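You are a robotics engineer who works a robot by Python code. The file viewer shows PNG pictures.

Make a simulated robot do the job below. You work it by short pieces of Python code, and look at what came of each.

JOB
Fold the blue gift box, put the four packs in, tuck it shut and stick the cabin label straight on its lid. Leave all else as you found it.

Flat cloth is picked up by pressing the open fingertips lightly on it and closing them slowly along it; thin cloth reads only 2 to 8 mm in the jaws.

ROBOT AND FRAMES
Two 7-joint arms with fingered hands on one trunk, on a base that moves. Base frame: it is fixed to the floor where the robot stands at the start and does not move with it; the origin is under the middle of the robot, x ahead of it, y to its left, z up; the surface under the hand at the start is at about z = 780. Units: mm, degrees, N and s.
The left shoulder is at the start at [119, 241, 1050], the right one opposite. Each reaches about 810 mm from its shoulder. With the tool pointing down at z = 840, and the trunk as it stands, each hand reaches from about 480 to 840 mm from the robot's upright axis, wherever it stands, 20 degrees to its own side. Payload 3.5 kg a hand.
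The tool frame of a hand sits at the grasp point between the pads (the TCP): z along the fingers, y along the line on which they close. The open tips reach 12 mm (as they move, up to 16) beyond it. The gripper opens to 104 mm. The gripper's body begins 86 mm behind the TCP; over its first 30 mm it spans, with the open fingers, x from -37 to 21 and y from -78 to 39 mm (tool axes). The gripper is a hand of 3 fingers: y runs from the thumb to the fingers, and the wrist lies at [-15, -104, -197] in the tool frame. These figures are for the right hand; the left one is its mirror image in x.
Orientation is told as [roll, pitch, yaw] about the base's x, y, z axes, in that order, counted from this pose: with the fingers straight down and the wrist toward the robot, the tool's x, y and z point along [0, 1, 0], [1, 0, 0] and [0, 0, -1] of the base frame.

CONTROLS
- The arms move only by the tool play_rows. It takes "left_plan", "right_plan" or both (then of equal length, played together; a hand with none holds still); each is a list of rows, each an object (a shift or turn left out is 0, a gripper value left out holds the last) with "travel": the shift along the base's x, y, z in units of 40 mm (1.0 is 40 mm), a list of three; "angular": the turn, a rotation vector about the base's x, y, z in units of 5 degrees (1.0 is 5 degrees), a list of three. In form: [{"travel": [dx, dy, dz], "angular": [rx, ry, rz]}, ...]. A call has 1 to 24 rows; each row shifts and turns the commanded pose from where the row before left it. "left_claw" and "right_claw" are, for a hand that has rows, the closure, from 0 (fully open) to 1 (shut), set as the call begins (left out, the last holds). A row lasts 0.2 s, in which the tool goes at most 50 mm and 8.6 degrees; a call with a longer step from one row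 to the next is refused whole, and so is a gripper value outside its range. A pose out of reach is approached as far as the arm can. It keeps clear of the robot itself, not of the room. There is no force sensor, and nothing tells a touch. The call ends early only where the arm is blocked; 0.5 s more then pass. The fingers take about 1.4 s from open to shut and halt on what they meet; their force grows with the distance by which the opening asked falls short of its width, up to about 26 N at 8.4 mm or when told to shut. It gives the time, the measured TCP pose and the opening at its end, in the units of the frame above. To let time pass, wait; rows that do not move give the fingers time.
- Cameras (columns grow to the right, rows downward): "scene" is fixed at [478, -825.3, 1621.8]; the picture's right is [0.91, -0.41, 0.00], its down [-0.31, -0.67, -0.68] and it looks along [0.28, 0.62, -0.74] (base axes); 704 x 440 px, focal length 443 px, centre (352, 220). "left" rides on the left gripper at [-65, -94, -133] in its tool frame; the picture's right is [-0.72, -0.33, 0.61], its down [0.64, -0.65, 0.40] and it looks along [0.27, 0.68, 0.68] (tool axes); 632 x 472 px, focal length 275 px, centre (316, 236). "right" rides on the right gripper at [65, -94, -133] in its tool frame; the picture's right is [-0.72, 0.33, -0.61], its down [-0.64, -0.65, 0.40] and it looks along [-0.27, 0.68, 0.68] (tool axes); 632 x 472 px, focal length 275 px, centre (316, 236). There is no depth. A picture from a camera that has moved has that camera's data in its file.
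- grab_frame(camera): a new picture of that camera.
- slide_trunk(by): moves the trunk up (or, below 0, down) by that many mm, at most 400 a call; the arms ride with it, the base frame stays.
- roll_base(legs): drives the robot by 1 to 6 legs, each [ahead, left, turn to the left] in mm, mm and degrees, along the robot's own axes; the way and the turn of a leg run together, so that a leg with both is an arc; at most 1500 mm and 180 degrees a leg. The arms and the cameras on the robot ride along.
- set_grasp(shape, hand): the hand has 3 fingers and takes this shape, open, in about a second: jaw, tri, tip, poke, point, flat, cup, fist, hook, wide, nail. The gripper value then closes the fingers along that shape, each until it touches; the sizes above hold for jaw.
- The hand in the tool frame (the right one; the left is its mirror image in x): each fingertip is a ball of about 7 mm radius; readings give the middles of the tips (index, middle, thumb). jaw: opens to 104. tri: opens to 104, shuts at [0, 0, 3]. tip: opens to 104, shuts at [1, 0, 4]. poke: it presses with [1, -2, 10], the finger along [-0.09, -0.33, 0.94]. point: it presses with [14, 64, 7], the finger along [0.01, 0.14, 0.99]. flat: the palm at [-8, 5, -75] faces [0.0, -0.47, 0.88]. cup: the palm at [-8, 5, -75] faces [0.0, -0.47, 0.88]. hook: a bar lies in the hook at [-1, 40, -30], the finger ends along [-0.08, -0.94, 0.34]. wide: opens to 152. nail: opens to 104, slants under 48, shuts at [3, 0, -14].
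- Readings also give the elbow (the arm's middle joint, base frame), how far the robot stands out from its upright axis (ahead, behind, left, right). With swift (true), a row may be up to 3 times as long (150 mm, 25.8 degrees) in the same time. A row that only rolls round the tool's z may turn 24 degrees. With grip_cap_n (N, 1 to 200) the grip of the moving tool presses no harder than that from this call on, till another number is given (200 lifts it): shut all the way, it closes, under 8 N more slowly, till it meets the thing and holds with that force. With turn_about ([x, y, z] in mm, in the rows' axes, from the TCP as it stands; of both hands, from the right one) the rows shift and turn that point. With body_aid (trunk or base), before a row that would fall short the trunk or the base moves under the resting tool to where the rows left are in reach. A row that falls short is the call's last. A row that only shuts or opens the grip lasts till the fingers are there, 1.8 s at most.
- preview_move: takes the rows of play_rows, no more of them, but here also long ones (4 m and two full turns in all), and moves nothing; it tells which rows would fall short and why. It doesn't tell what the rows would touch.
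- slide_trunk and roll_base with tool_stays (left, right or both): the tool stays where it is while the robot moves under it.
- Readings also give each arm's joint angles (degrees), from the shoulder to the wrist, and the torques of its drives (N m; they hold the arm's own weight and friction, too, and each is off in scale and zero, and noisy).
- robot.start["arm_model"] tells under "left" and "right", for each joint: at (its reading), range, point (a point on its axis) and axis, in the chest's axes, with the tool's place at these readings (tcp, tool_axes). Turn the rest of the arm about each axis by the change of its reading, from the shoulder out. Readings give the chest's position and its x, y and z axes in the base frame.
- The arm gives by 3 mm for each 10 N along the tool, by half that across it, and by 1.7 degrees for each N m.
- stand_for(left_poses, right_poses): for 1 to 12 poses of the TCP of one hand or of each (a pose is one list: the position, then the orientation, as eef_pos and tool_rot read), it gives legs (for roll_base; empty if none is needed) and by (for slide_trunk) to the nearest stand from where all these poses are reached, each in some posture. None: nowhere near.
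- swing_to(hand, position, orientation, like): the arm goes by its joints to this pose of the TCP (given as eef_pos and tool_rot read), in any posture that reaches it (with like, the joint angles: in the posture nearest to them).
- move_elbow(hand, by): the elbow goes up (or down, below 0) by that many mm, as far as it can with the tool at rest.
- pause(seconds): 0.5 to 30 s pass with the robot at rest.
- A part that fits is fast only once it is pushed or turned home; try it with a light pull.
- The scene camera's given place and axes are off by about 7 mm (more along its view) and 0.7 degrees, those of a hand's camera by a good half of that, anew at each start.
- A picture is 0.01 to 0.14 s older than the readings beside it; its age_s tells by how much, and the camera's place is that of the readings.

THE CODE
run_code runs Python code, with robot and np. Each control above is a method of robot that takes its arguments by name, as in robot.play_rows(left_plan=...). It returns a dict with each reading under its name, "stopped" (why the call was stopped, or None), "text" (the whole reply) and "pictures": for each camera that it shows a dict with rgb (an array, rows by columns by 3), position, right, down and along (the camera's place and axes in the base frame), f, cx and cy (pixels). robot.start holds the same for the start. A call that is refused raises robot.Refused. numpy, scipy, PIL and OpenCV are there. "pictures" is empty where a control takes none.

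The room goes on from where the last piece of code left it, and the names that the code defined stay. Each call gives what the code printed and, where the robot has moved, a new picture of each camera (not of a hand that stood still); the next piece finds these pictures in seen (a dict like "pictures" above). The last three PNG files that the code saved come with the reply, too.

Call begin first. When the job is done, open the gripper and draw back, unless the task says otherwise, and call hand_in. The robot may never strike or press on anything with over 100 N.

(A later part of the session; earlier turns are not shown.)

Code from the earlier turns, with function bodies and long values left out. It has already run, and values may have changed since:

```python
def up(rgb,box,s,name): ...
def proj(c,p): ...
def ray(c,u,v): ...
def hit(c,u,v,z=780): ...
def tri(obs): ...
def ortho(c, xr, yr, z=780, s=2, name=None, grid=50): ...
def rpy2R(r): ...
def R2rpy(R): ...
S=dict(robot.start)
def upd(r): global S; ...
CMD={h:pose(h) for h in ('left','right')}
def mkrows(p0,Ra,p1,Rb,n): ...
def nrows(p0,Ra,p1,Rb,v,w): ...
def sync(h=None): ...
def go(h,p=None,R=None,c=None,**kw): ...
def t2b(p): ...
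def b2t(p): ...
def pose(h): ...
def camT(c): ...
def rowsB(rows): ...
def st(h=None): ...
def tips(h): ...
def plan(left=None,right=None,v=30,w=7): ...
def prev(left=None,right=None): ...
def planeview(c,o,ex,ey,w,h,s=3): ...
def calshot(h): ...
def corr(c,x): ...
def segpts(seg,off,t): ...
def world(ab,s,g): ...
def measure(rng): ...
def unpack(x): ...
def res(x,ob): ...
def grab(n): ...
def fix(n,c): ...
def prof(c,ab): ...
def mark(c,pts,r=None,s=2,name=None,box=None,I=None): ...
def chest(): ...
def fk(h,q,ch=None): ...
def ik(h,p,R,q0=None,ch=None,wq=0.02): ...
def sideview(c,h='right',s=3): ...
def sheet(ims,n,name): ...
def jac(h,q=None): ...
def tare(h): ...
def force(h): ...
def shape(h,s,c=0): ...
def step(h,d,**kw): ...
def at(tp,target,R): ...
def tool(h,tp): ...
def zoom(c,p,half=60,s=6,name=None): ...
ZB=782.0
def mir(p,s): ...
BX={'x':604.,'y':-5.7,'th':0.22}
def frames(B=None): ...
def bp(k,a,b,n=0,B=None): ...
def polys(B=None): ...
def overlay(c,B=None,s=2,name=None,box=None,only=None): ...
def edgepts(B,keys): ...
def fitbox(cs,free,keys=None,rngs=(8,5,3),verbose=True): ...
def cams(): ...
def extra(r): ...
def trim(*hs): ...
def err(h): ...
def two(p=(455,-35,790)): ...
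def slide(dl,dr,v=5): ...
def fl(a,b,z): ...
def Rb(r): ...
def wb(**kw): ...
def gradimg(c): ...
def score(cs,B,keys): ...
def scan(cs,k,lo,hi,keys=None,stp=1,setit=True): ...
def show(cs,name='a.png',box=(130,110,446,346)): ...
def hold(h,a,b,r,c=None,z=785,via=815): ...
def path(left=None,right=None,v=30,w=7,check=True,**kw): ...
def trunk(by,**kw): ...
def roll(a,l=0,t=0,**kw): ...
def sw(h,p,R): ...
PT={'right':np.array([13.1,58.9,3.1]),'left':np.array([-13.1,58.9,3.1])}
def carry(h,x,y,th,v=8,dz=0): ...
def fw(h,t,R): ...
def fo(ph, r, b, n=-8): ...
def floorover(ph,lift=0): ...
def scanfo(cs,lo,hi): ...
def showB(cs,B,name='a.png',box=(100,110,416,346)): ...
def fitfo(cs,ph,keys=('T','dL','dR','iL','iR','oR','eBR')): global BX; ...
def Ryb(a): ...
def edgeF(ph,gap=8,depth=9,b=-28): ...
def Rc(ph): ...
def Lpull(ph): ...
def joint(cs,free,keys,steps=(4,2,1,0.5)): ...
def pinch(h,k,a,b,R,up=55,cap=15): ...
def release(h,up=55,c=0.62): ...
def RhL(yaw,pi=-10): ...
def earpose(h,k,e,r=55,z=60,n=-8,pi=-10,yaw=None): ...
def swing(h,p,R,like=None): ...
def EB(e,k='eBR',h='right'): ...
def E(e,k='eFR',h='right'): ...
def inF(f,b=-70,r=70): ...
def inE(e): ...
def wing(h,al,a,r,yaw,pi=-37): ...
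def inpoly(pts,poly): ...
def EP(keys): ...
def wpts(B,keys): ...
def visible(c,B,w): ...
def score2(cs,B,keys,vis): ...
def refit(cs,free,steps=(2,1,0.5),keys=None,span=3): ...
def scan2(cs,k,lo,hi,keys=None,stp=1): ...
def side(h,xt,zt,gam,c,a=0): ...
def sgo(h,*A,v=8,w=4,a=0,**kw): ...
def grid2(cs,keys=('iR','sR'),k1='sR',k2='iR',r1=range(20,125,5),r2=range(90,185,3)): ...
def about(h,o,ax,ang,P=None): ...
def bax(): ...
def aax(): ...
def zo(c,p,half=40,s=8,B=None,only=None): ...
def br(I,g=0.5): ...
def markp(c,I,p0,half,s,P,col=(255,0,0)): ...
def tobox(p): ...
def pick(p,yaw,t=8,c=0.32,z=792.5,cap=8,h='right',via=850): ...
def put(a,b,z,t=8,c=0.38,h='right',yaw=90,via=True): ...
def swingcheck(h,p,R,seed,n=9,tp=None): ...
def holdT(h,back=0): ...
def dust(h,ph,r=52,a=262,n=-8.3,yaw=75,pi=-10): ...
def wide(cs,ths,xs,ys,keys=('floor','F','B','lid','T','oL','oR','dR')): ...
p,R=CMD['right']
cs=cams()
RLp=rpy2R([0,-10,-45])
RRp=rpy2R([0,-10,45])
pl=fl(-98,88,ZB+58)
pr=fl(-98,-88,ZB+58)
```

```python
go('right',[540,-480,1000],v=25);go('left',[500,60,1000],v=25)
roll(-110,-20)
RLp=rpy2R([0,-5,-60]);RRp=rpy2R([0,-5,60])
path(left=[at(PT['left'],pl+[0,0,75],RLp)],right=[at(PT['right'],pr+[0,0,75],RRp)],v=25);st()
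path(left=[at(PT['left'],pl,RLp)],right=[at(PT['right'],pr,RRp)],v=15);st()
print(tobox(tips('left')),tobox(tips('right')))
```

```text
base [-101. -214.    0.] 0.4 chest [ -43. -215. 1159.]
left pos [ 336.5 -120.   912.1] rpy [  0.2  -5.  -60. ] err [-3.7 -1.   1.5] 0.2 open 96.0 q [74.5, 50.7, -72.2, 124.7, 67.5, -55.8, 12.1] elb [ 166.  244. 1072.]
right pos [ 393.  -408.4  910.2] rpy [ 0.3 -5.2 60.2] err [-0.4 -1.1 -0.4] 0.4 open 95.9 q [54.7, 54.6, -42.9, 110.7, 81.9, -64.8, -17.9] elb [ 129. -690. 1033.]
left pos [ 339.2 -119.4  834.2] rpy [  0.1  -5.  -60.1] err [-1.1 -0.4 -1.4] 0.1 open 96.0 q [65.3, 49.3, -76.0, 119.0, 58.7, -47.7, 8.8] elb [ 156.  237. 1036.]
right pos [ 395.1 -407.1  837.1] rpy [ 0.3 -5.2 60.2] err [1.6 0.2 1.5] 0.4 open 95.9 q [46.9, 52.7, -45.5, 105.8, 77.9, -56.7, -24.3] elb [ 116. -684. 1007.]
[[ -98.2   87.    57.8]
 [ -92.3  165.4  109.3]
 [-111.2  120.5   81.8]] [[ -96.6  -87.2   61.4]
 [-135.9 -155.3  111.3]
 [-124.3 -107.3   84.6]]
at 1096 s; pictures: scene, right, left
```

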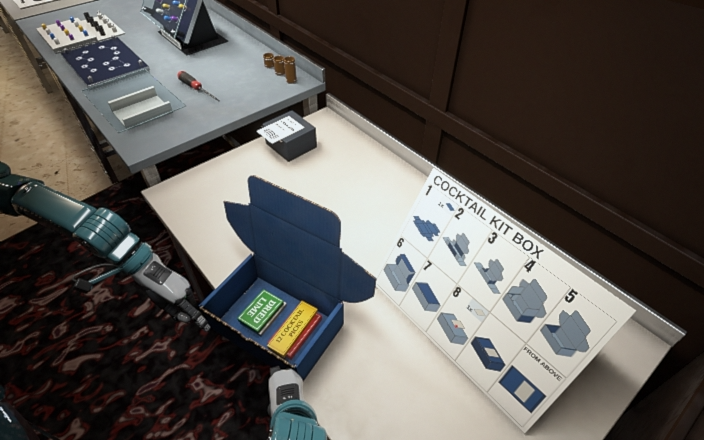

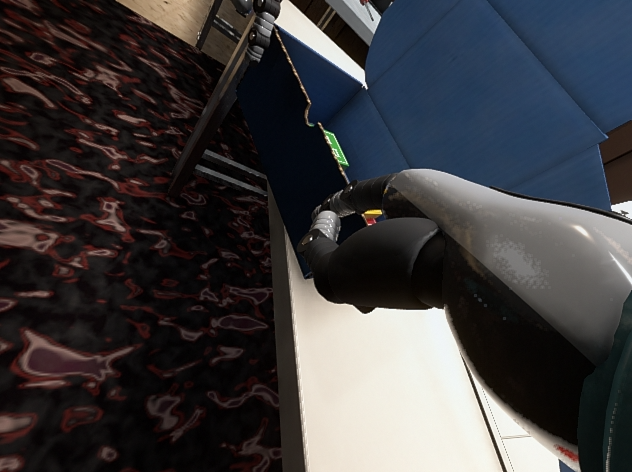

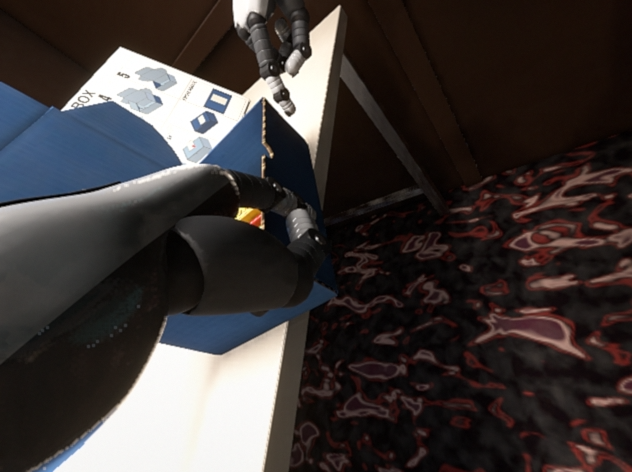

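```python
def flB(a,b,z,**k): p=bp('floor',a,b,0,wb(**k));p[2]=z;return p
seq_=[(481,-233,17.6),(492,-224,12),(506,-214,6),(522,-206,0),(527,-206,0)]
path(left=[at(PT['left'],flB(-84,88,ZB+58,x=x,y=y,th=t),RLp) for x,y,t in seq_],right=[at(PT['right'],flB(-84,-88,ZB+58,x=x,y=y,th=t),RRp) for x,y,t in seq_],v=6)
print(err('left'),err('right'))
path(left=[(CMD['left'][0]+[-12,0,0],None),(CMD['left'][0]+[-12,20,110],None)],right=[(CMD['right'][0]+[-12,0,0],None),(CMD['right'][0]+[-12,-20,110],None)],v=20)
BX.update(x=527,y=-206,th=0);cs=cams();wide(cs,np.arange(-4,5,2),np.arange(517,538,5),np.arange(-231,-190,5));refit(cs,['x','y','th','B','lid','T','dL','dR'],steps=(2,1,0.5));showB(cs,BX,'a.png',box=(130,120,446,356))
```

```text
[-2.5  1.7 -1.8] [0.1 0.  1.7]
[[ 928.   527.  -211.     0. ]
 [ 875.   527.  -206.     0. ]
 [ 866.5  527.  -211.     2. ]
 [ 836.3  527.  -216.     0. ]]
{'x': 527.0, 'y': -210.5, 'th': 0.0, 'B': 88.0, 'lid': -3.0, 'T': 4.5, 'dL': 0.0, 'dR': -2.0}
at 1103 s; pictures: scene, right, left, a.png
```

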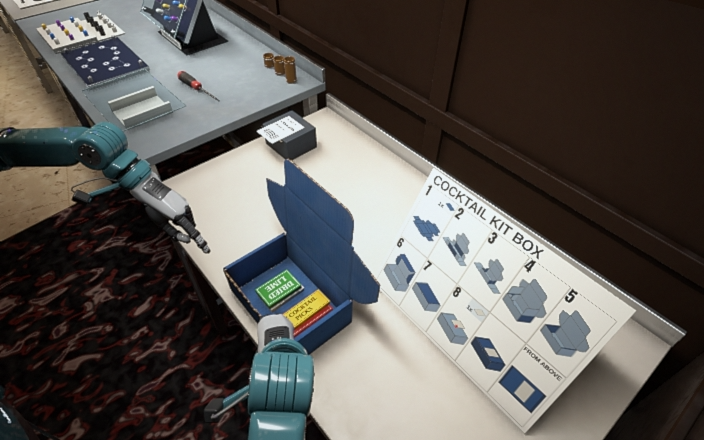

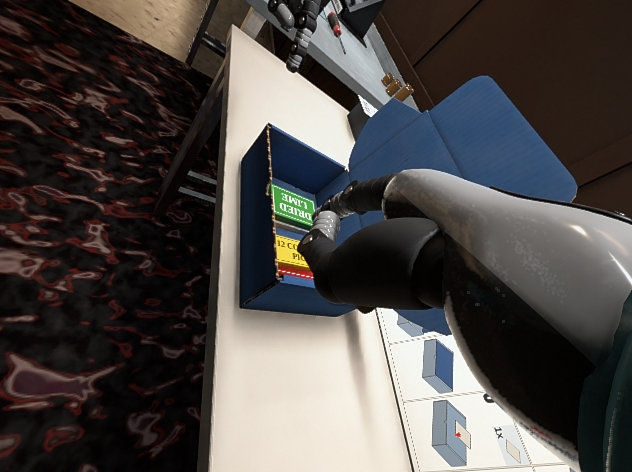

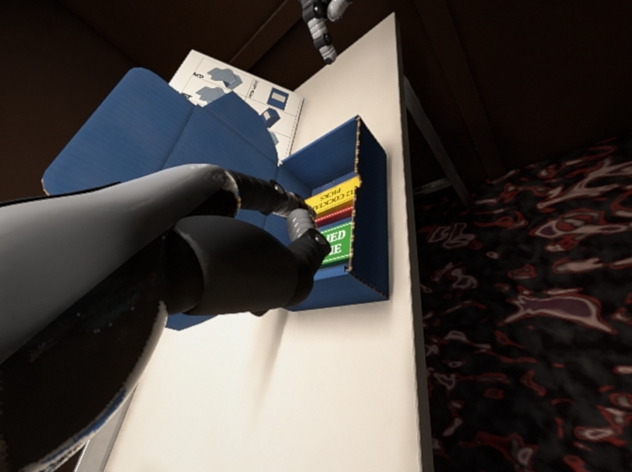

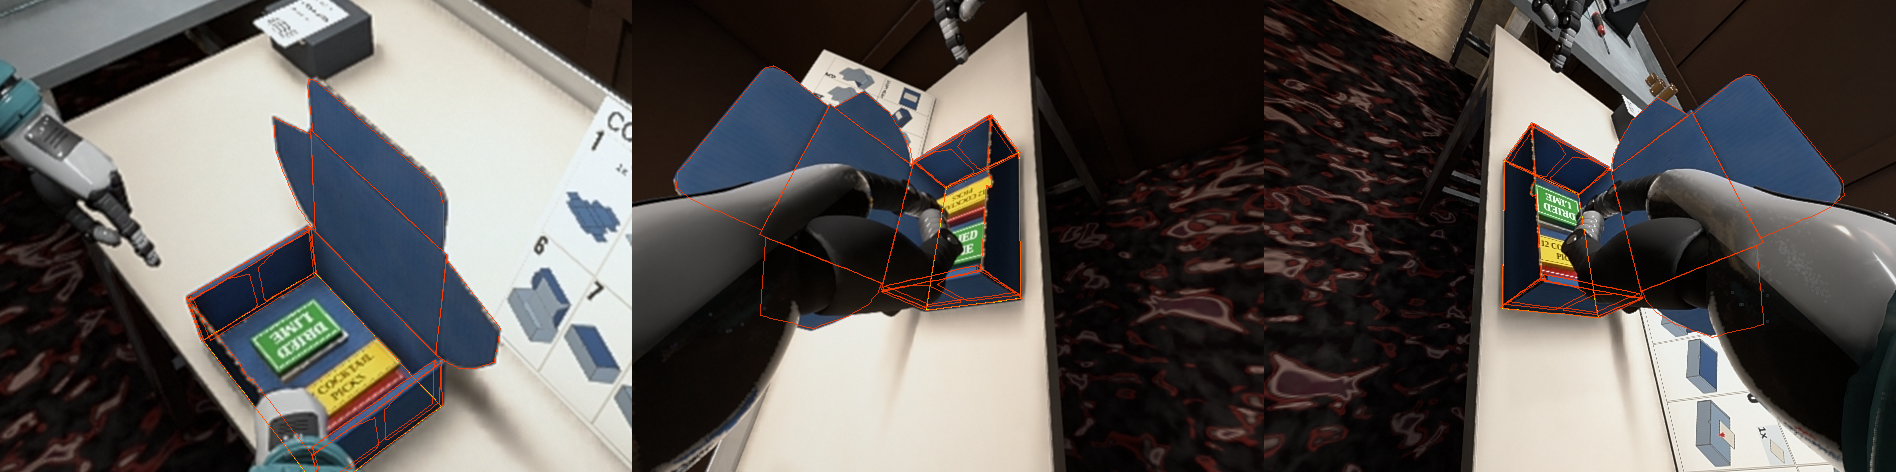

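```python
path(left=[([480,110,1000],rpy2R([0,-15,-70]))],right=[([470,-440,1050],rpy2R([10,0,30]))],v=25)
shape('right','jaw',0.6)
roll(105,0)
def holdT(h,back=0,b=74,ro=20):
    s=1 if h=='left' else -1;R=Rb([-s*ro,0,0])
    return (bp('T',350,-s*b)+R@np.array([0,2.5,-3.5-back]),R)
P_=holdT('right',70)
go('right',[540,-400,1135],Rb([20,0,10]),v=25);st('right')
go('right',*P_,v=25)
Pd=dust('left',0,n=-24,r=58,a=258,pi=-22)
go('left',Pd[0]+[0,25,60],Pd[1],v=20);st()
cs=cams();refit(cs,['x','y','th','B','lid','T','dL','dR'],steps=(1,0.5));showB(cs,BX,'a.png',box=(130,100,446,336))
```

```text
base [   1. -213.    0.] 0.7 chest [  61. -213. 1158.]
right pos [ 539.7 -400.  1136.8] rpy [19.8  0.2  9.8] err [-0.3  0.   1.8] 0.3 open 41.9 q [86.6, 44.4, -38.4, 104.1, 76.0, -94.0, 46.9] elb [ 314. -654. 1124.]
left pos [639.   38.8 997.3] rpy [  0.2 -22.3 -74.9] err [ 2.1 -0.1 -1.4] 0.4 open 0.1 q [85.5, 35.7, -54.1, 43.2, 118.4, -81.4, -73.5] elb [ 331.  187. 1109.]
right pos [ 621.6 -159.4 1124.8] rpy [19.9  0.   0.2] err [-0.7  2.2  0.9] 0.2 open 41.9 q [98.7, 3.8, -56.4, 71.2, 52.0, -87.3, 64.2] elb [ 385. -448. 1166.]
{'x': 527.0, 'y': -208.5, 'th': 0.0, 'B': 88.0, 'lid': -2.0, 'T': 0.5, 'dL': -1.0, 'dR': -1.5}
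at 1115 s; pictures: scene, right, left, a.png
```

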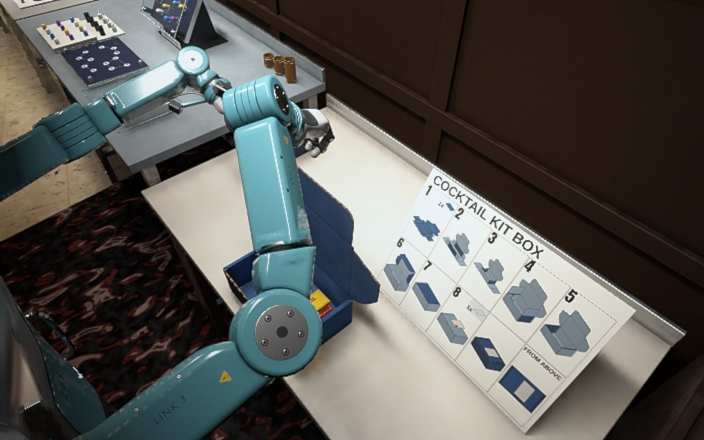

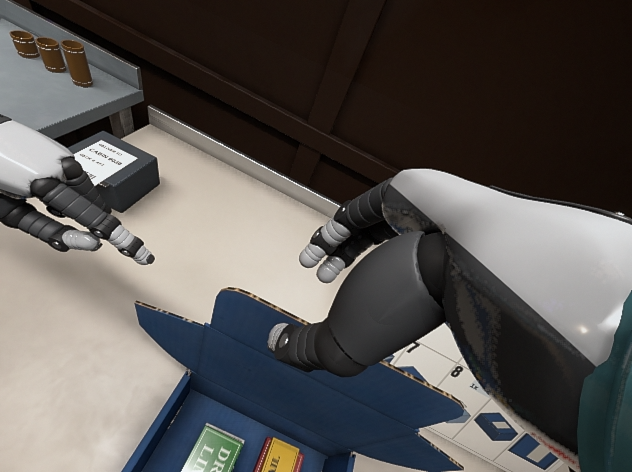

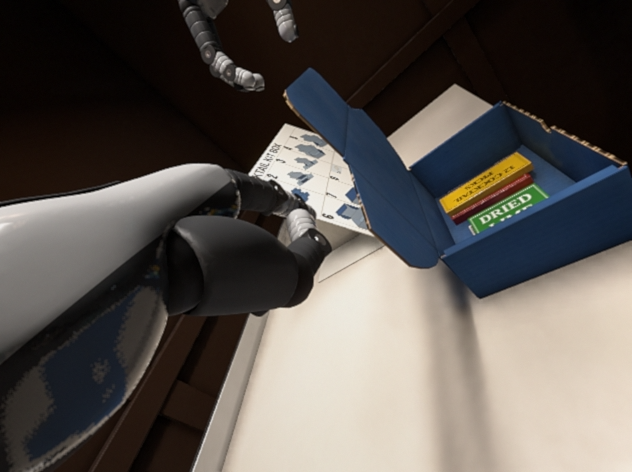

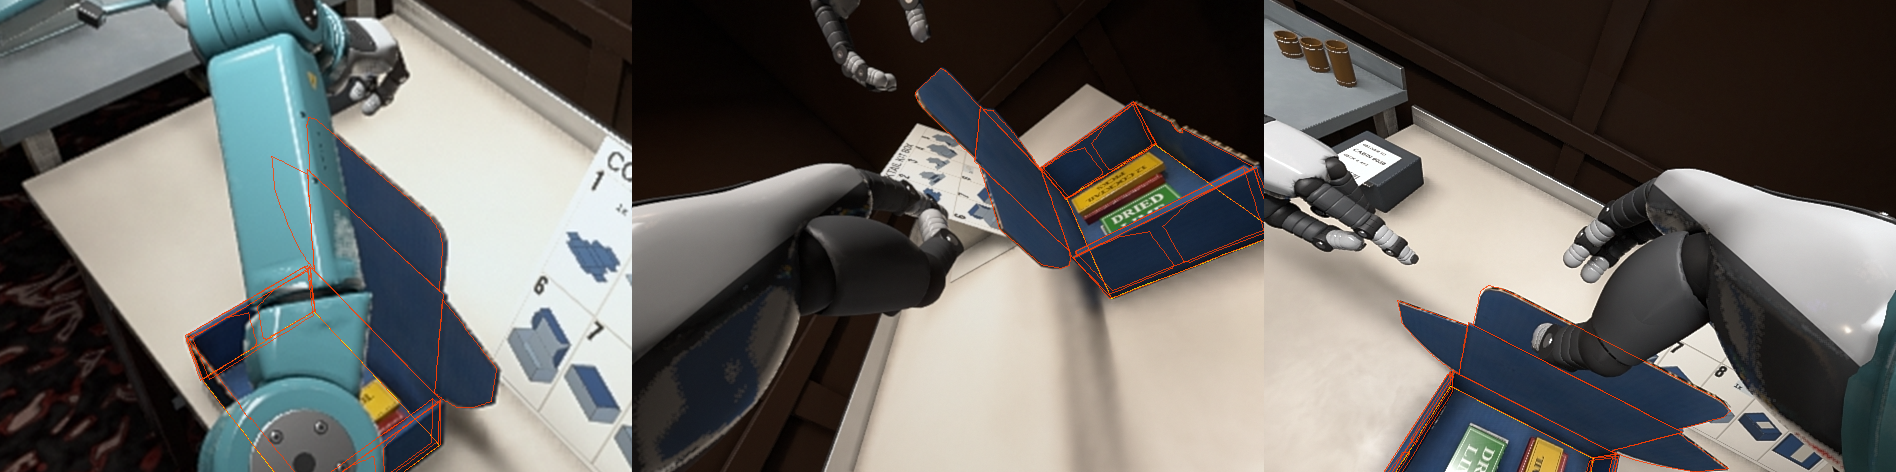

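```python
go('right',*holdT('right'),v=10);go('right',c=1,grip_cap_n=15);go('right');step('right',[0,0,-3],v=2);print(S['right_fingertips'],err('right'))
dk=dict(r=58,a=258,pi=-22)
go('left',*dust('left',0,n=-20,**dk),v=12)
path(left=[dust('left',ph,**dk) for ph in (0,12,24,35)],v=6);print(err('left'),err('right'),S['left_fingertips'][0])
B0=dict(BX)
cs=cams();scan2(cs,'dL',0,50);refit(cs,['x','y','th','lid','T','dL'],steps=(2,1,0.5));showB(cs,BX,'a.png',box=(130,100,446,336))
```

```text
[[4.0, 3.2, 4.3], [-9.9, 3.9, 3.8], [1.2, -8.6, 1.8]] [-1.3  2.5  3. ]
[ 1.3 -0.2 -0.6] [-1.9  0.2  1.8] [-13.8, 60.9, 0.7]
dL [(39.0, 37.6), (36.0, 37.2), (33.0, 36.6)]
{'x': 528.0, 'y': -220.0, 'th': 4.2, 'lid': -3.0, 'T': 0.5, 'dL': 24.5}
at 1125 s; pictures: scene, right, left, a.png
```

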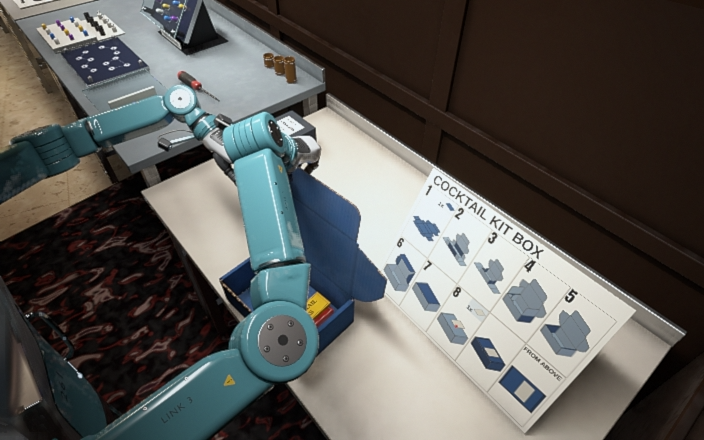

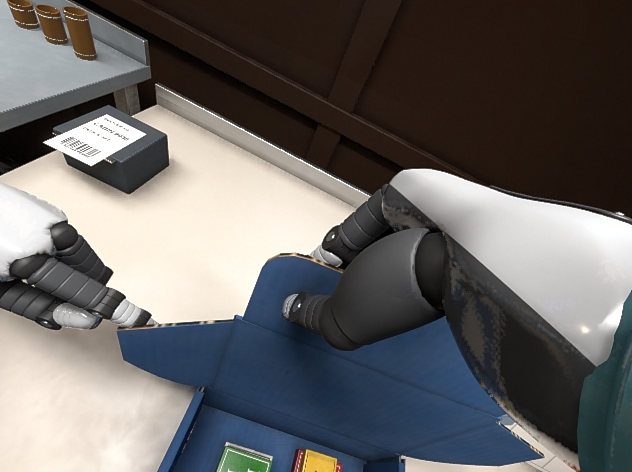

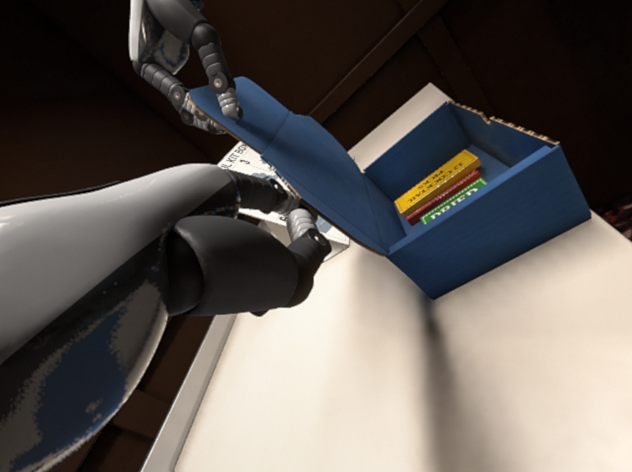

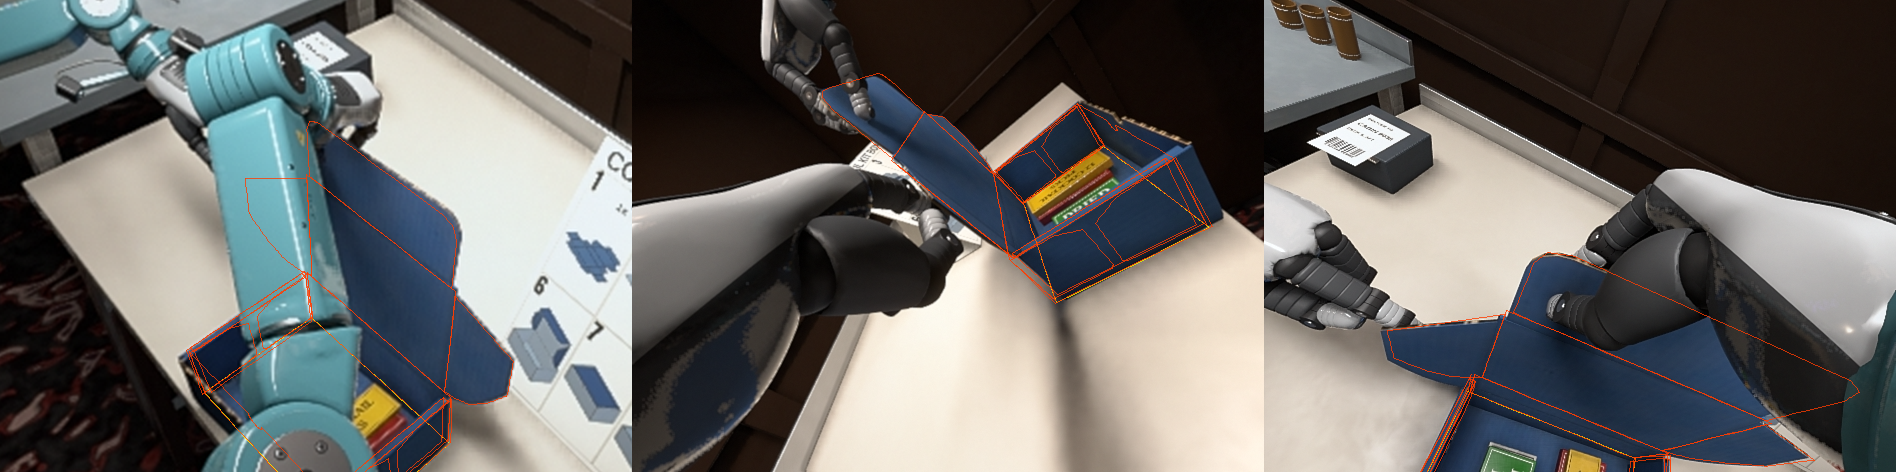

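```python
path(left=[(CMD['left'][0]+[-14,0,0],None)],right=[(CMD['right'][0]+[-22,0,0],None)],v=5)
print(err('left'),err('right'))
BX['lid']=3
cs=cams();refit(cs,['x','y','th','B','lid','T','dL'],steps=(2,1,0.5));showB(cs,BX,'a.png',box=(130,100,446,336))
def inpanel(k,p):
    R,t=frames()[k];return (R.T@(np.array(p)-t)).round(1)
print(inpanel('dL',tips('left')[0]),inpanel('T',tips('right')[2]))
```

```text
[1.5 1.  0.5] [1.2 0.1 2.4]
{'x': 520.0, 'y': -220.0, 'th': 6.6, 'B': 86.0, 'lid': 3.0, 'T': -0.5, 'dL': 19.5}
[260.9 163.5 -10.2] [351.   76.3   4.5]
at 1127 s; pictures: scene, right, left, a.png
```

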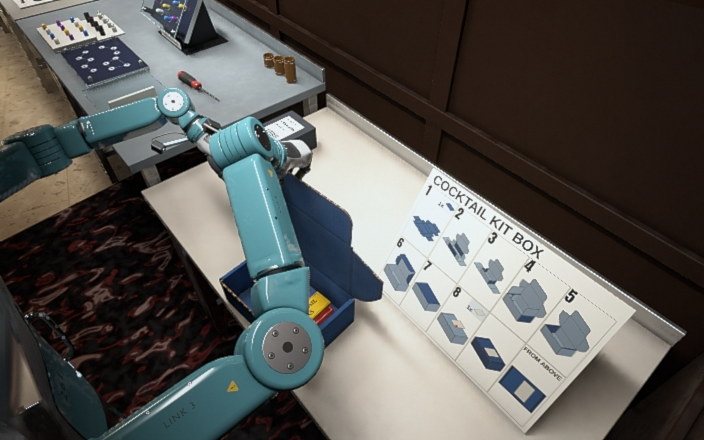

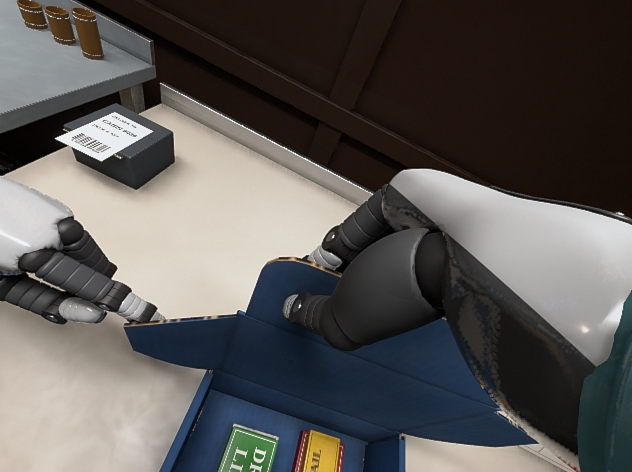

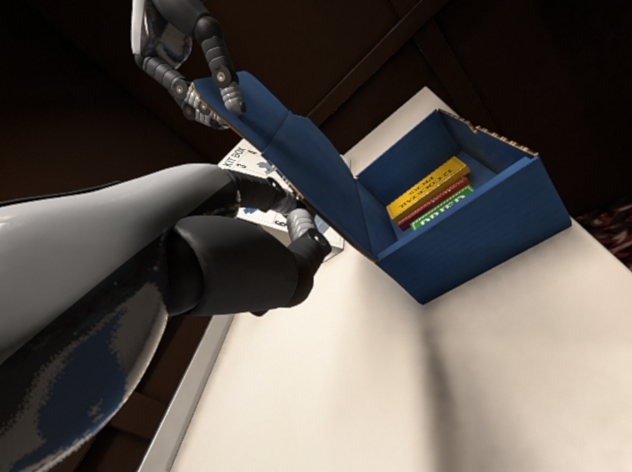

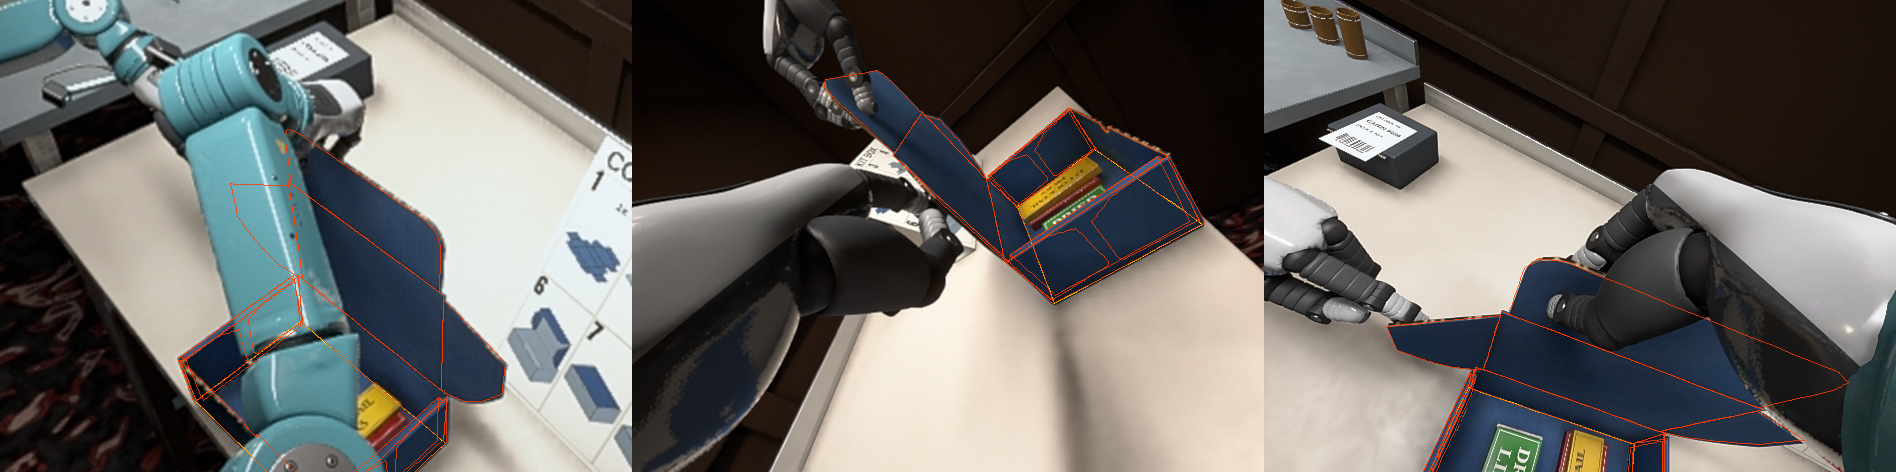

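```python
go('right',c=1,grip_cap_n=200);step('right',[0,0,-4],v=2);print(err('right'))
dk=dict(r=60,a=260,pi=-22,yaw=80)
path(left=[dust('left',ph,**dk) for ph in (22,33,44,55)],v=6);print(err('left'),err('right'),S['left_fingertips'][0])
cs=cams();scan2(cs,'dL',15,70);refit(cs,['x','y','th','lid','T','dL'],steps=(2,1,0.5));showB(cs,BX,'a.png',box=(130,100,446,336))
print(inpanel('dL',tips('left')[0]),inpanel('T',tips('right')[2]))
```

```text
[1.1 0.4 6.2]
[ 0.3  0.4 -0.1] [1.2 0.4 6.1] [-13.4, 62.9, 0.0]
dL [(60.0, 60.7), (69.0, 37.6), (30.0, 36.1)]
{'x': 519.0, 'y': -220.0, 'th': 6.4, 'lid': 3.0, 'T': -1.5, 'dL': 59.0}
[261.3 165.1 -13.2] [350.6  76.7   4.4]
at 1130 s; pictures: scene, left, a.png
```

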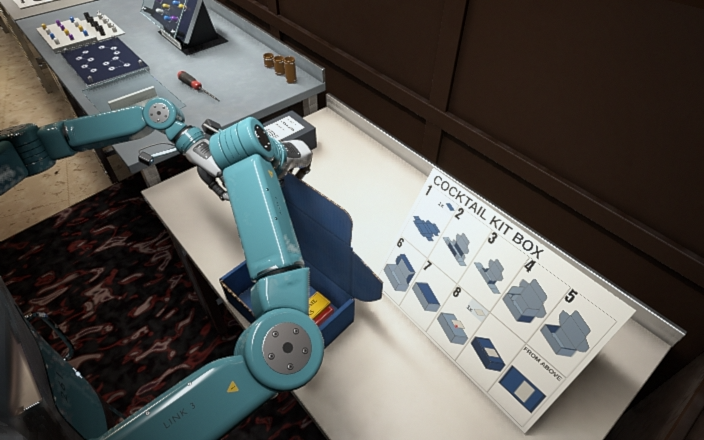

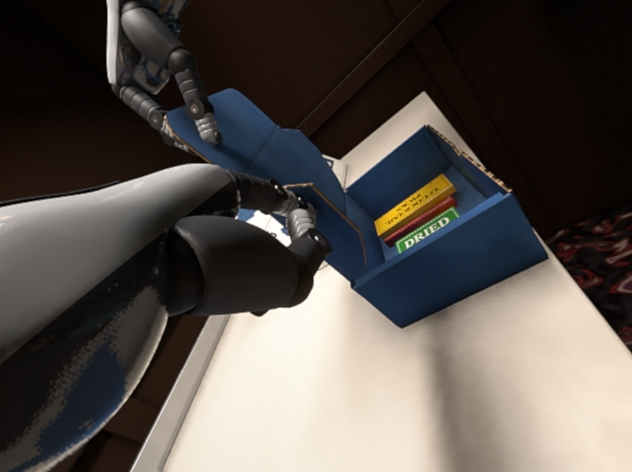

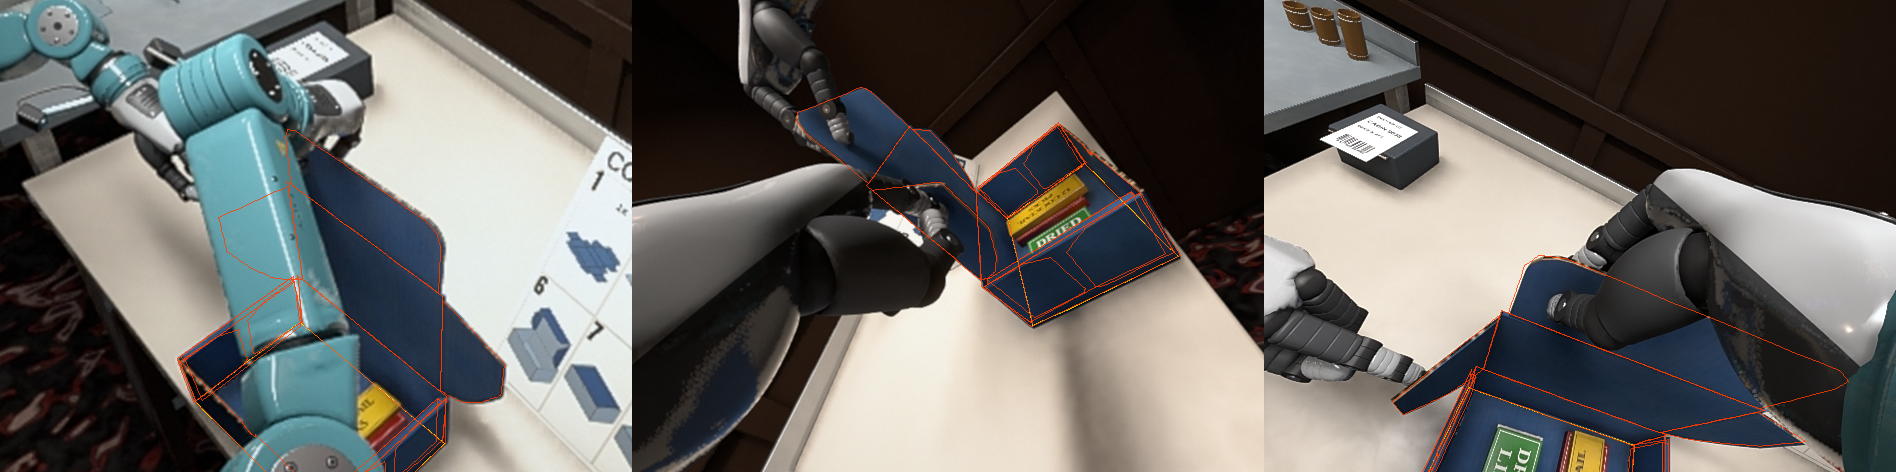

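```python
path(left=[dust('left',ph,**dk) for ph in (66,77,88,98)],v=6);print(err('left'),err('right'),S['left_fingertips'][0])
cs=cams();scan2(cs,'dL',80,120);refit(cs,['x','y','th','lid','T','dL'],steps=(1,0.5));showB(cs,BX,'b.png',box=(130,100,446,336))
upd(robot.pause(seconds=1))
path(left=[dust('left',ph,**dk) for ph in (85,70,55,40)],v=8)
step('left',[0,60,40],v=15)
cs=cams();scan2(cs,'dL',40,90);refit(cs,['x','y','th','lid','T','dL'],steps=(1,0.5));showB(cs,BX,'a.png',box=(130,100,446,336))
```

```text
[ 1.1  0.7 -0. ] [0.2 1.2 6.2] [-13.4, 62.9, 0.0]
dL [(101.0, 58.5), (103.0, 56.9), (92.0, 51.3)]
{'x': 520.5, 'y': -220.5, 'th': 6.8, 'lid': 4.5, 'T': -4.0, 'dL': 101.0}
dL [(69.0, 73.0), (88.0, 55.2), (85.0, 54.8)]
{'x': 519.5, 'y': -218.5, 'th': 6.8, 'lid': 4.5, 'T': -6.0, 'dL': 70.0}
at 1137 s; pictures: scene, left, b.png, a.png
```

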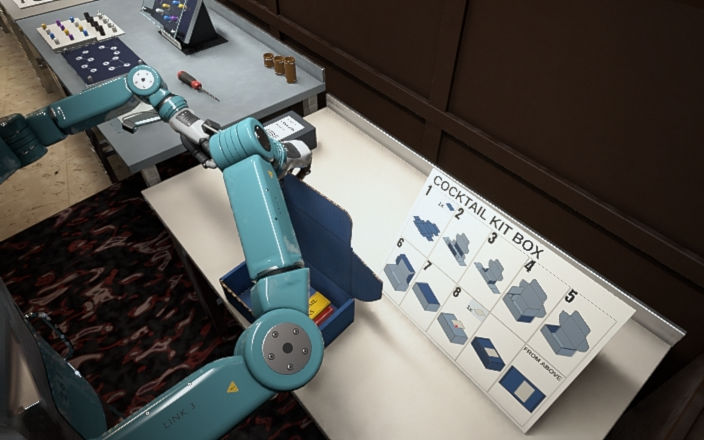

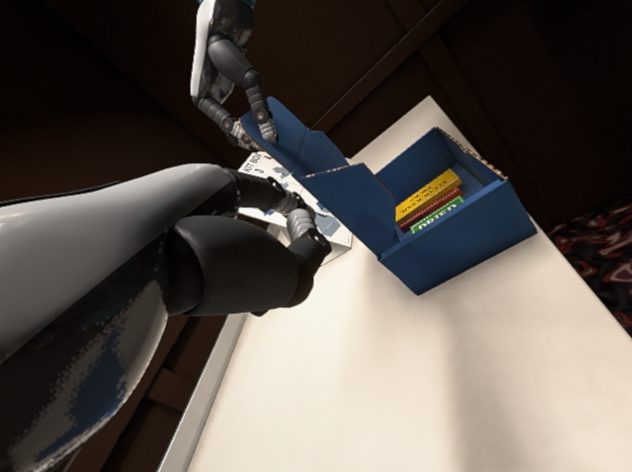

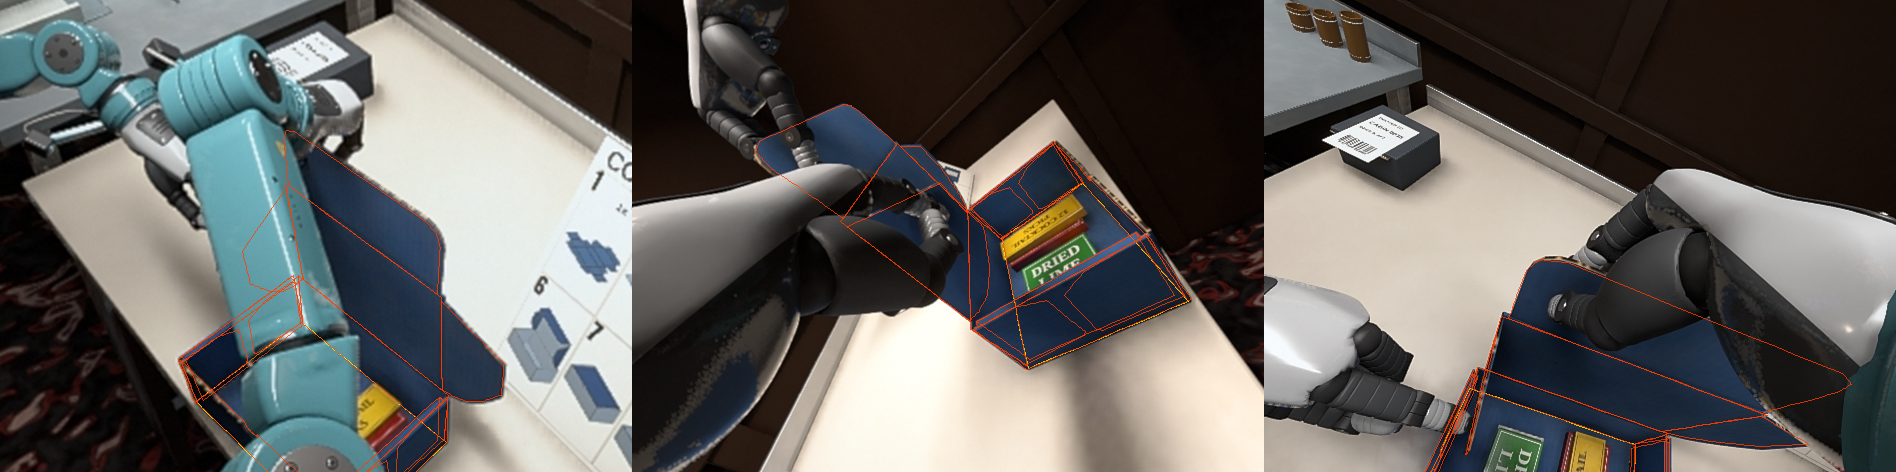

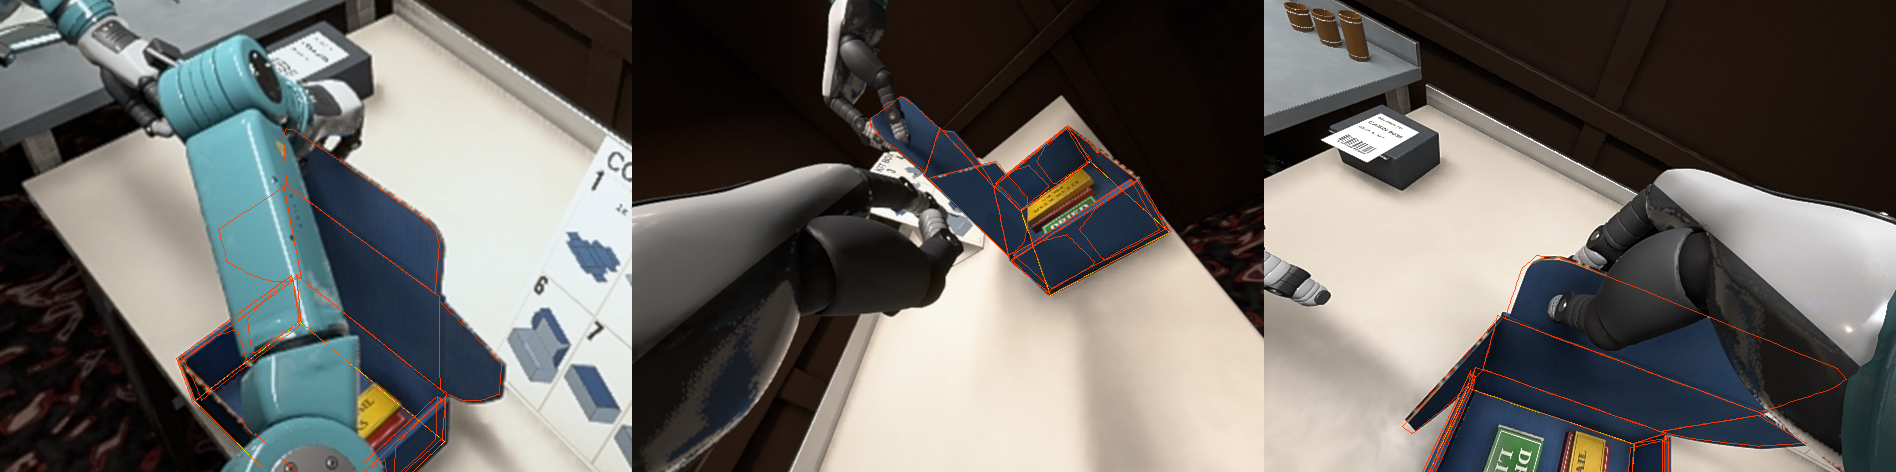

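```python
step('right',[0,0,6],v=3);go('right',c=0.6);go('right');p,R=CMD['right'];go('right',p+R@[0,0,-75],v=15)
path(left=[([540,70,1120],Rb([-15,0,-20]))],right=[([570,-470,1110],Rb([10,-10,35]))],v=25)
shape('left','jaw',0.6);shape('right','point')
roll(25,-10)
cs=cams();refit(cs,['x','y','th','B','lid','T','dL','dR'],steps=(2,1,0.5));print(S['right_fingertips'])
dk=dict(r=60,a=260,pi=-22,yaw=68)
Pd=dust('right',0,n=-26,**dk);P_=holdT('left',70);print(sw('right',*Pd),sw('left',*P_))
go('right',Pd[0]+[0,-25,60],Pd[1],v=25)
go('left',[P_[0][0]-20,-30,1140],P_[1],v=25)
go('left',*P_,v=25);st()
cs=cams();refit(cs,['x','y','th','B','lid','T','dL','dR'],steps=(1,0.5));showB(cs,BX,'a.png',box=(130,100,446,336))
```

```text
base [  25. -226.    0.] 0.6 chest [  86. -224. 1160.]
{'x': 520.5, 'y': -221.0, 'th': 6.8, 'B': 86.0, 'lid': 3.0, 'T': 1.5, 'dL': 67.0, 'dR': 0.5}
[[13.6, 63.0, -0.8], [-9.1, -6.3, -58.3], [17.5, 31.0, -27.1]]
(532, array([ 617., -601., 1086.])) (471, array([ 500., -191., 1304.]))
left pos [ 612.5 -259.9 1123.3] rpy [-20.1   0.1   6.9] err [-0.2 -0.7 -1. ] 0.2 open 40.4 q [107.3, 11.3, -72.1, 83.8, 62.4, -85.0, 83.2] elb [ 399.   51. 1206.]
right pos [ 647.4 -458.3 1003. ] rpy [  0.3 -21.9  74.6] err [ 0.  -0.1  0.5] 0.3 open 0.2 q [73.7, 35.6, -31.7, 58.0, 101.6, -85.4, -62.4] elb [ 352. -627. 1070.]
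{'x': 520.0, 'y': -223.0, 'th': 6.8, 'B': 86.0, 'lid': 3.0, 'T': -0.5, 'dL': 62.5, 'dR': 0.0}
at 1155 s; pictures: scene, right, left, a.png
```

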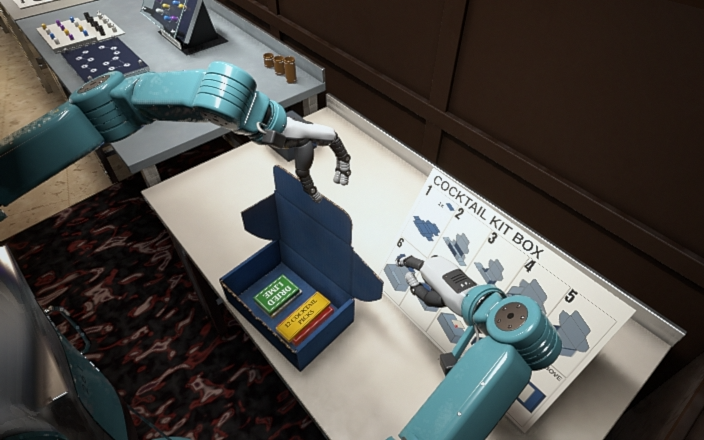

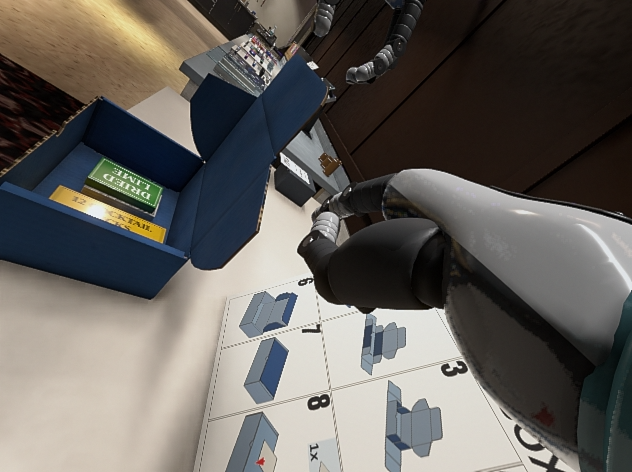

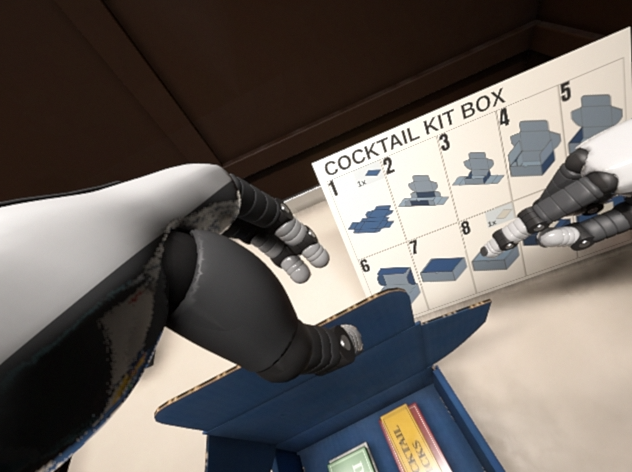

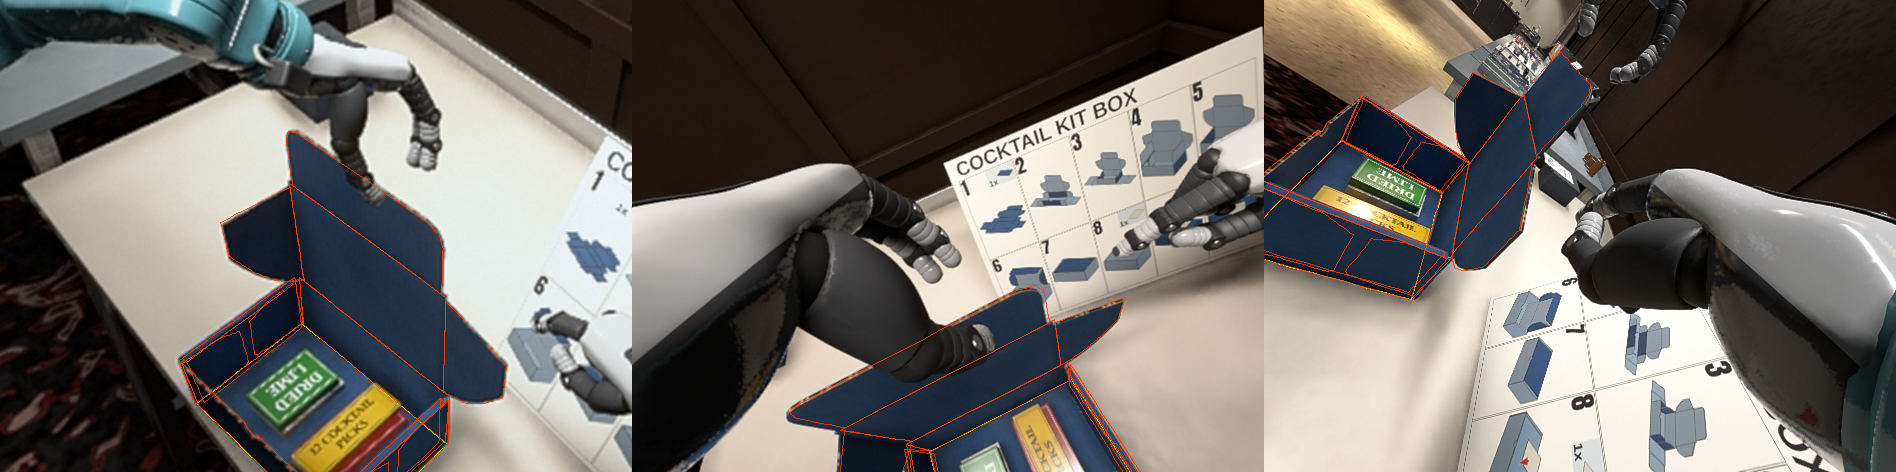

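```python
go('left',*holdT('left'),v=10);go('left',c=1,grip_cap_n=200);go('left');step('left',[-4,0,0],v=2);step('left',[0,0,-6],v=2);print(S['left_fingertips'],err('left'))
BX['lid']=4
go('right',*dust('right',0,n=-24,**dk),v=12)
path(right=[dust('right',ph,**dk) for ph in (0,13,26,40)],v=6);print(err('left'),err('right'),S['right_fingertips'][0])
cs=cams();scan2(cs,'dR',0,60);refit(cs,['x','y','th','lid','T','dR'],steps=(2,1,0.5));showB(cs,BX,'a.png',box=(130,100,446,336))
print(inpanel('dR',tips('right')[0]))
```

```text
[[-5.8, 4.3, 4.1], [10.7, 4.9, 3.7], [0.0, -8.3, 2.7]] [-0.4 -0.2  5.6]
[-0.5 -0.1  5.6] [ 0.3 -0.2  0.1] [12.6, 61.6, 0.1]
dR [(37.0, 77.2), (47.0, 63.1), (54.0, 51.8)]
{'x': 520.0, 'y': -221.0, 'th': 6.8, 'lid': 4.0, 'T': -2.5, 'dR': 35.0}
[ 260.7 -169.5   -5.9]
at 1166 s; pictures: scene, right, left, a.png
```

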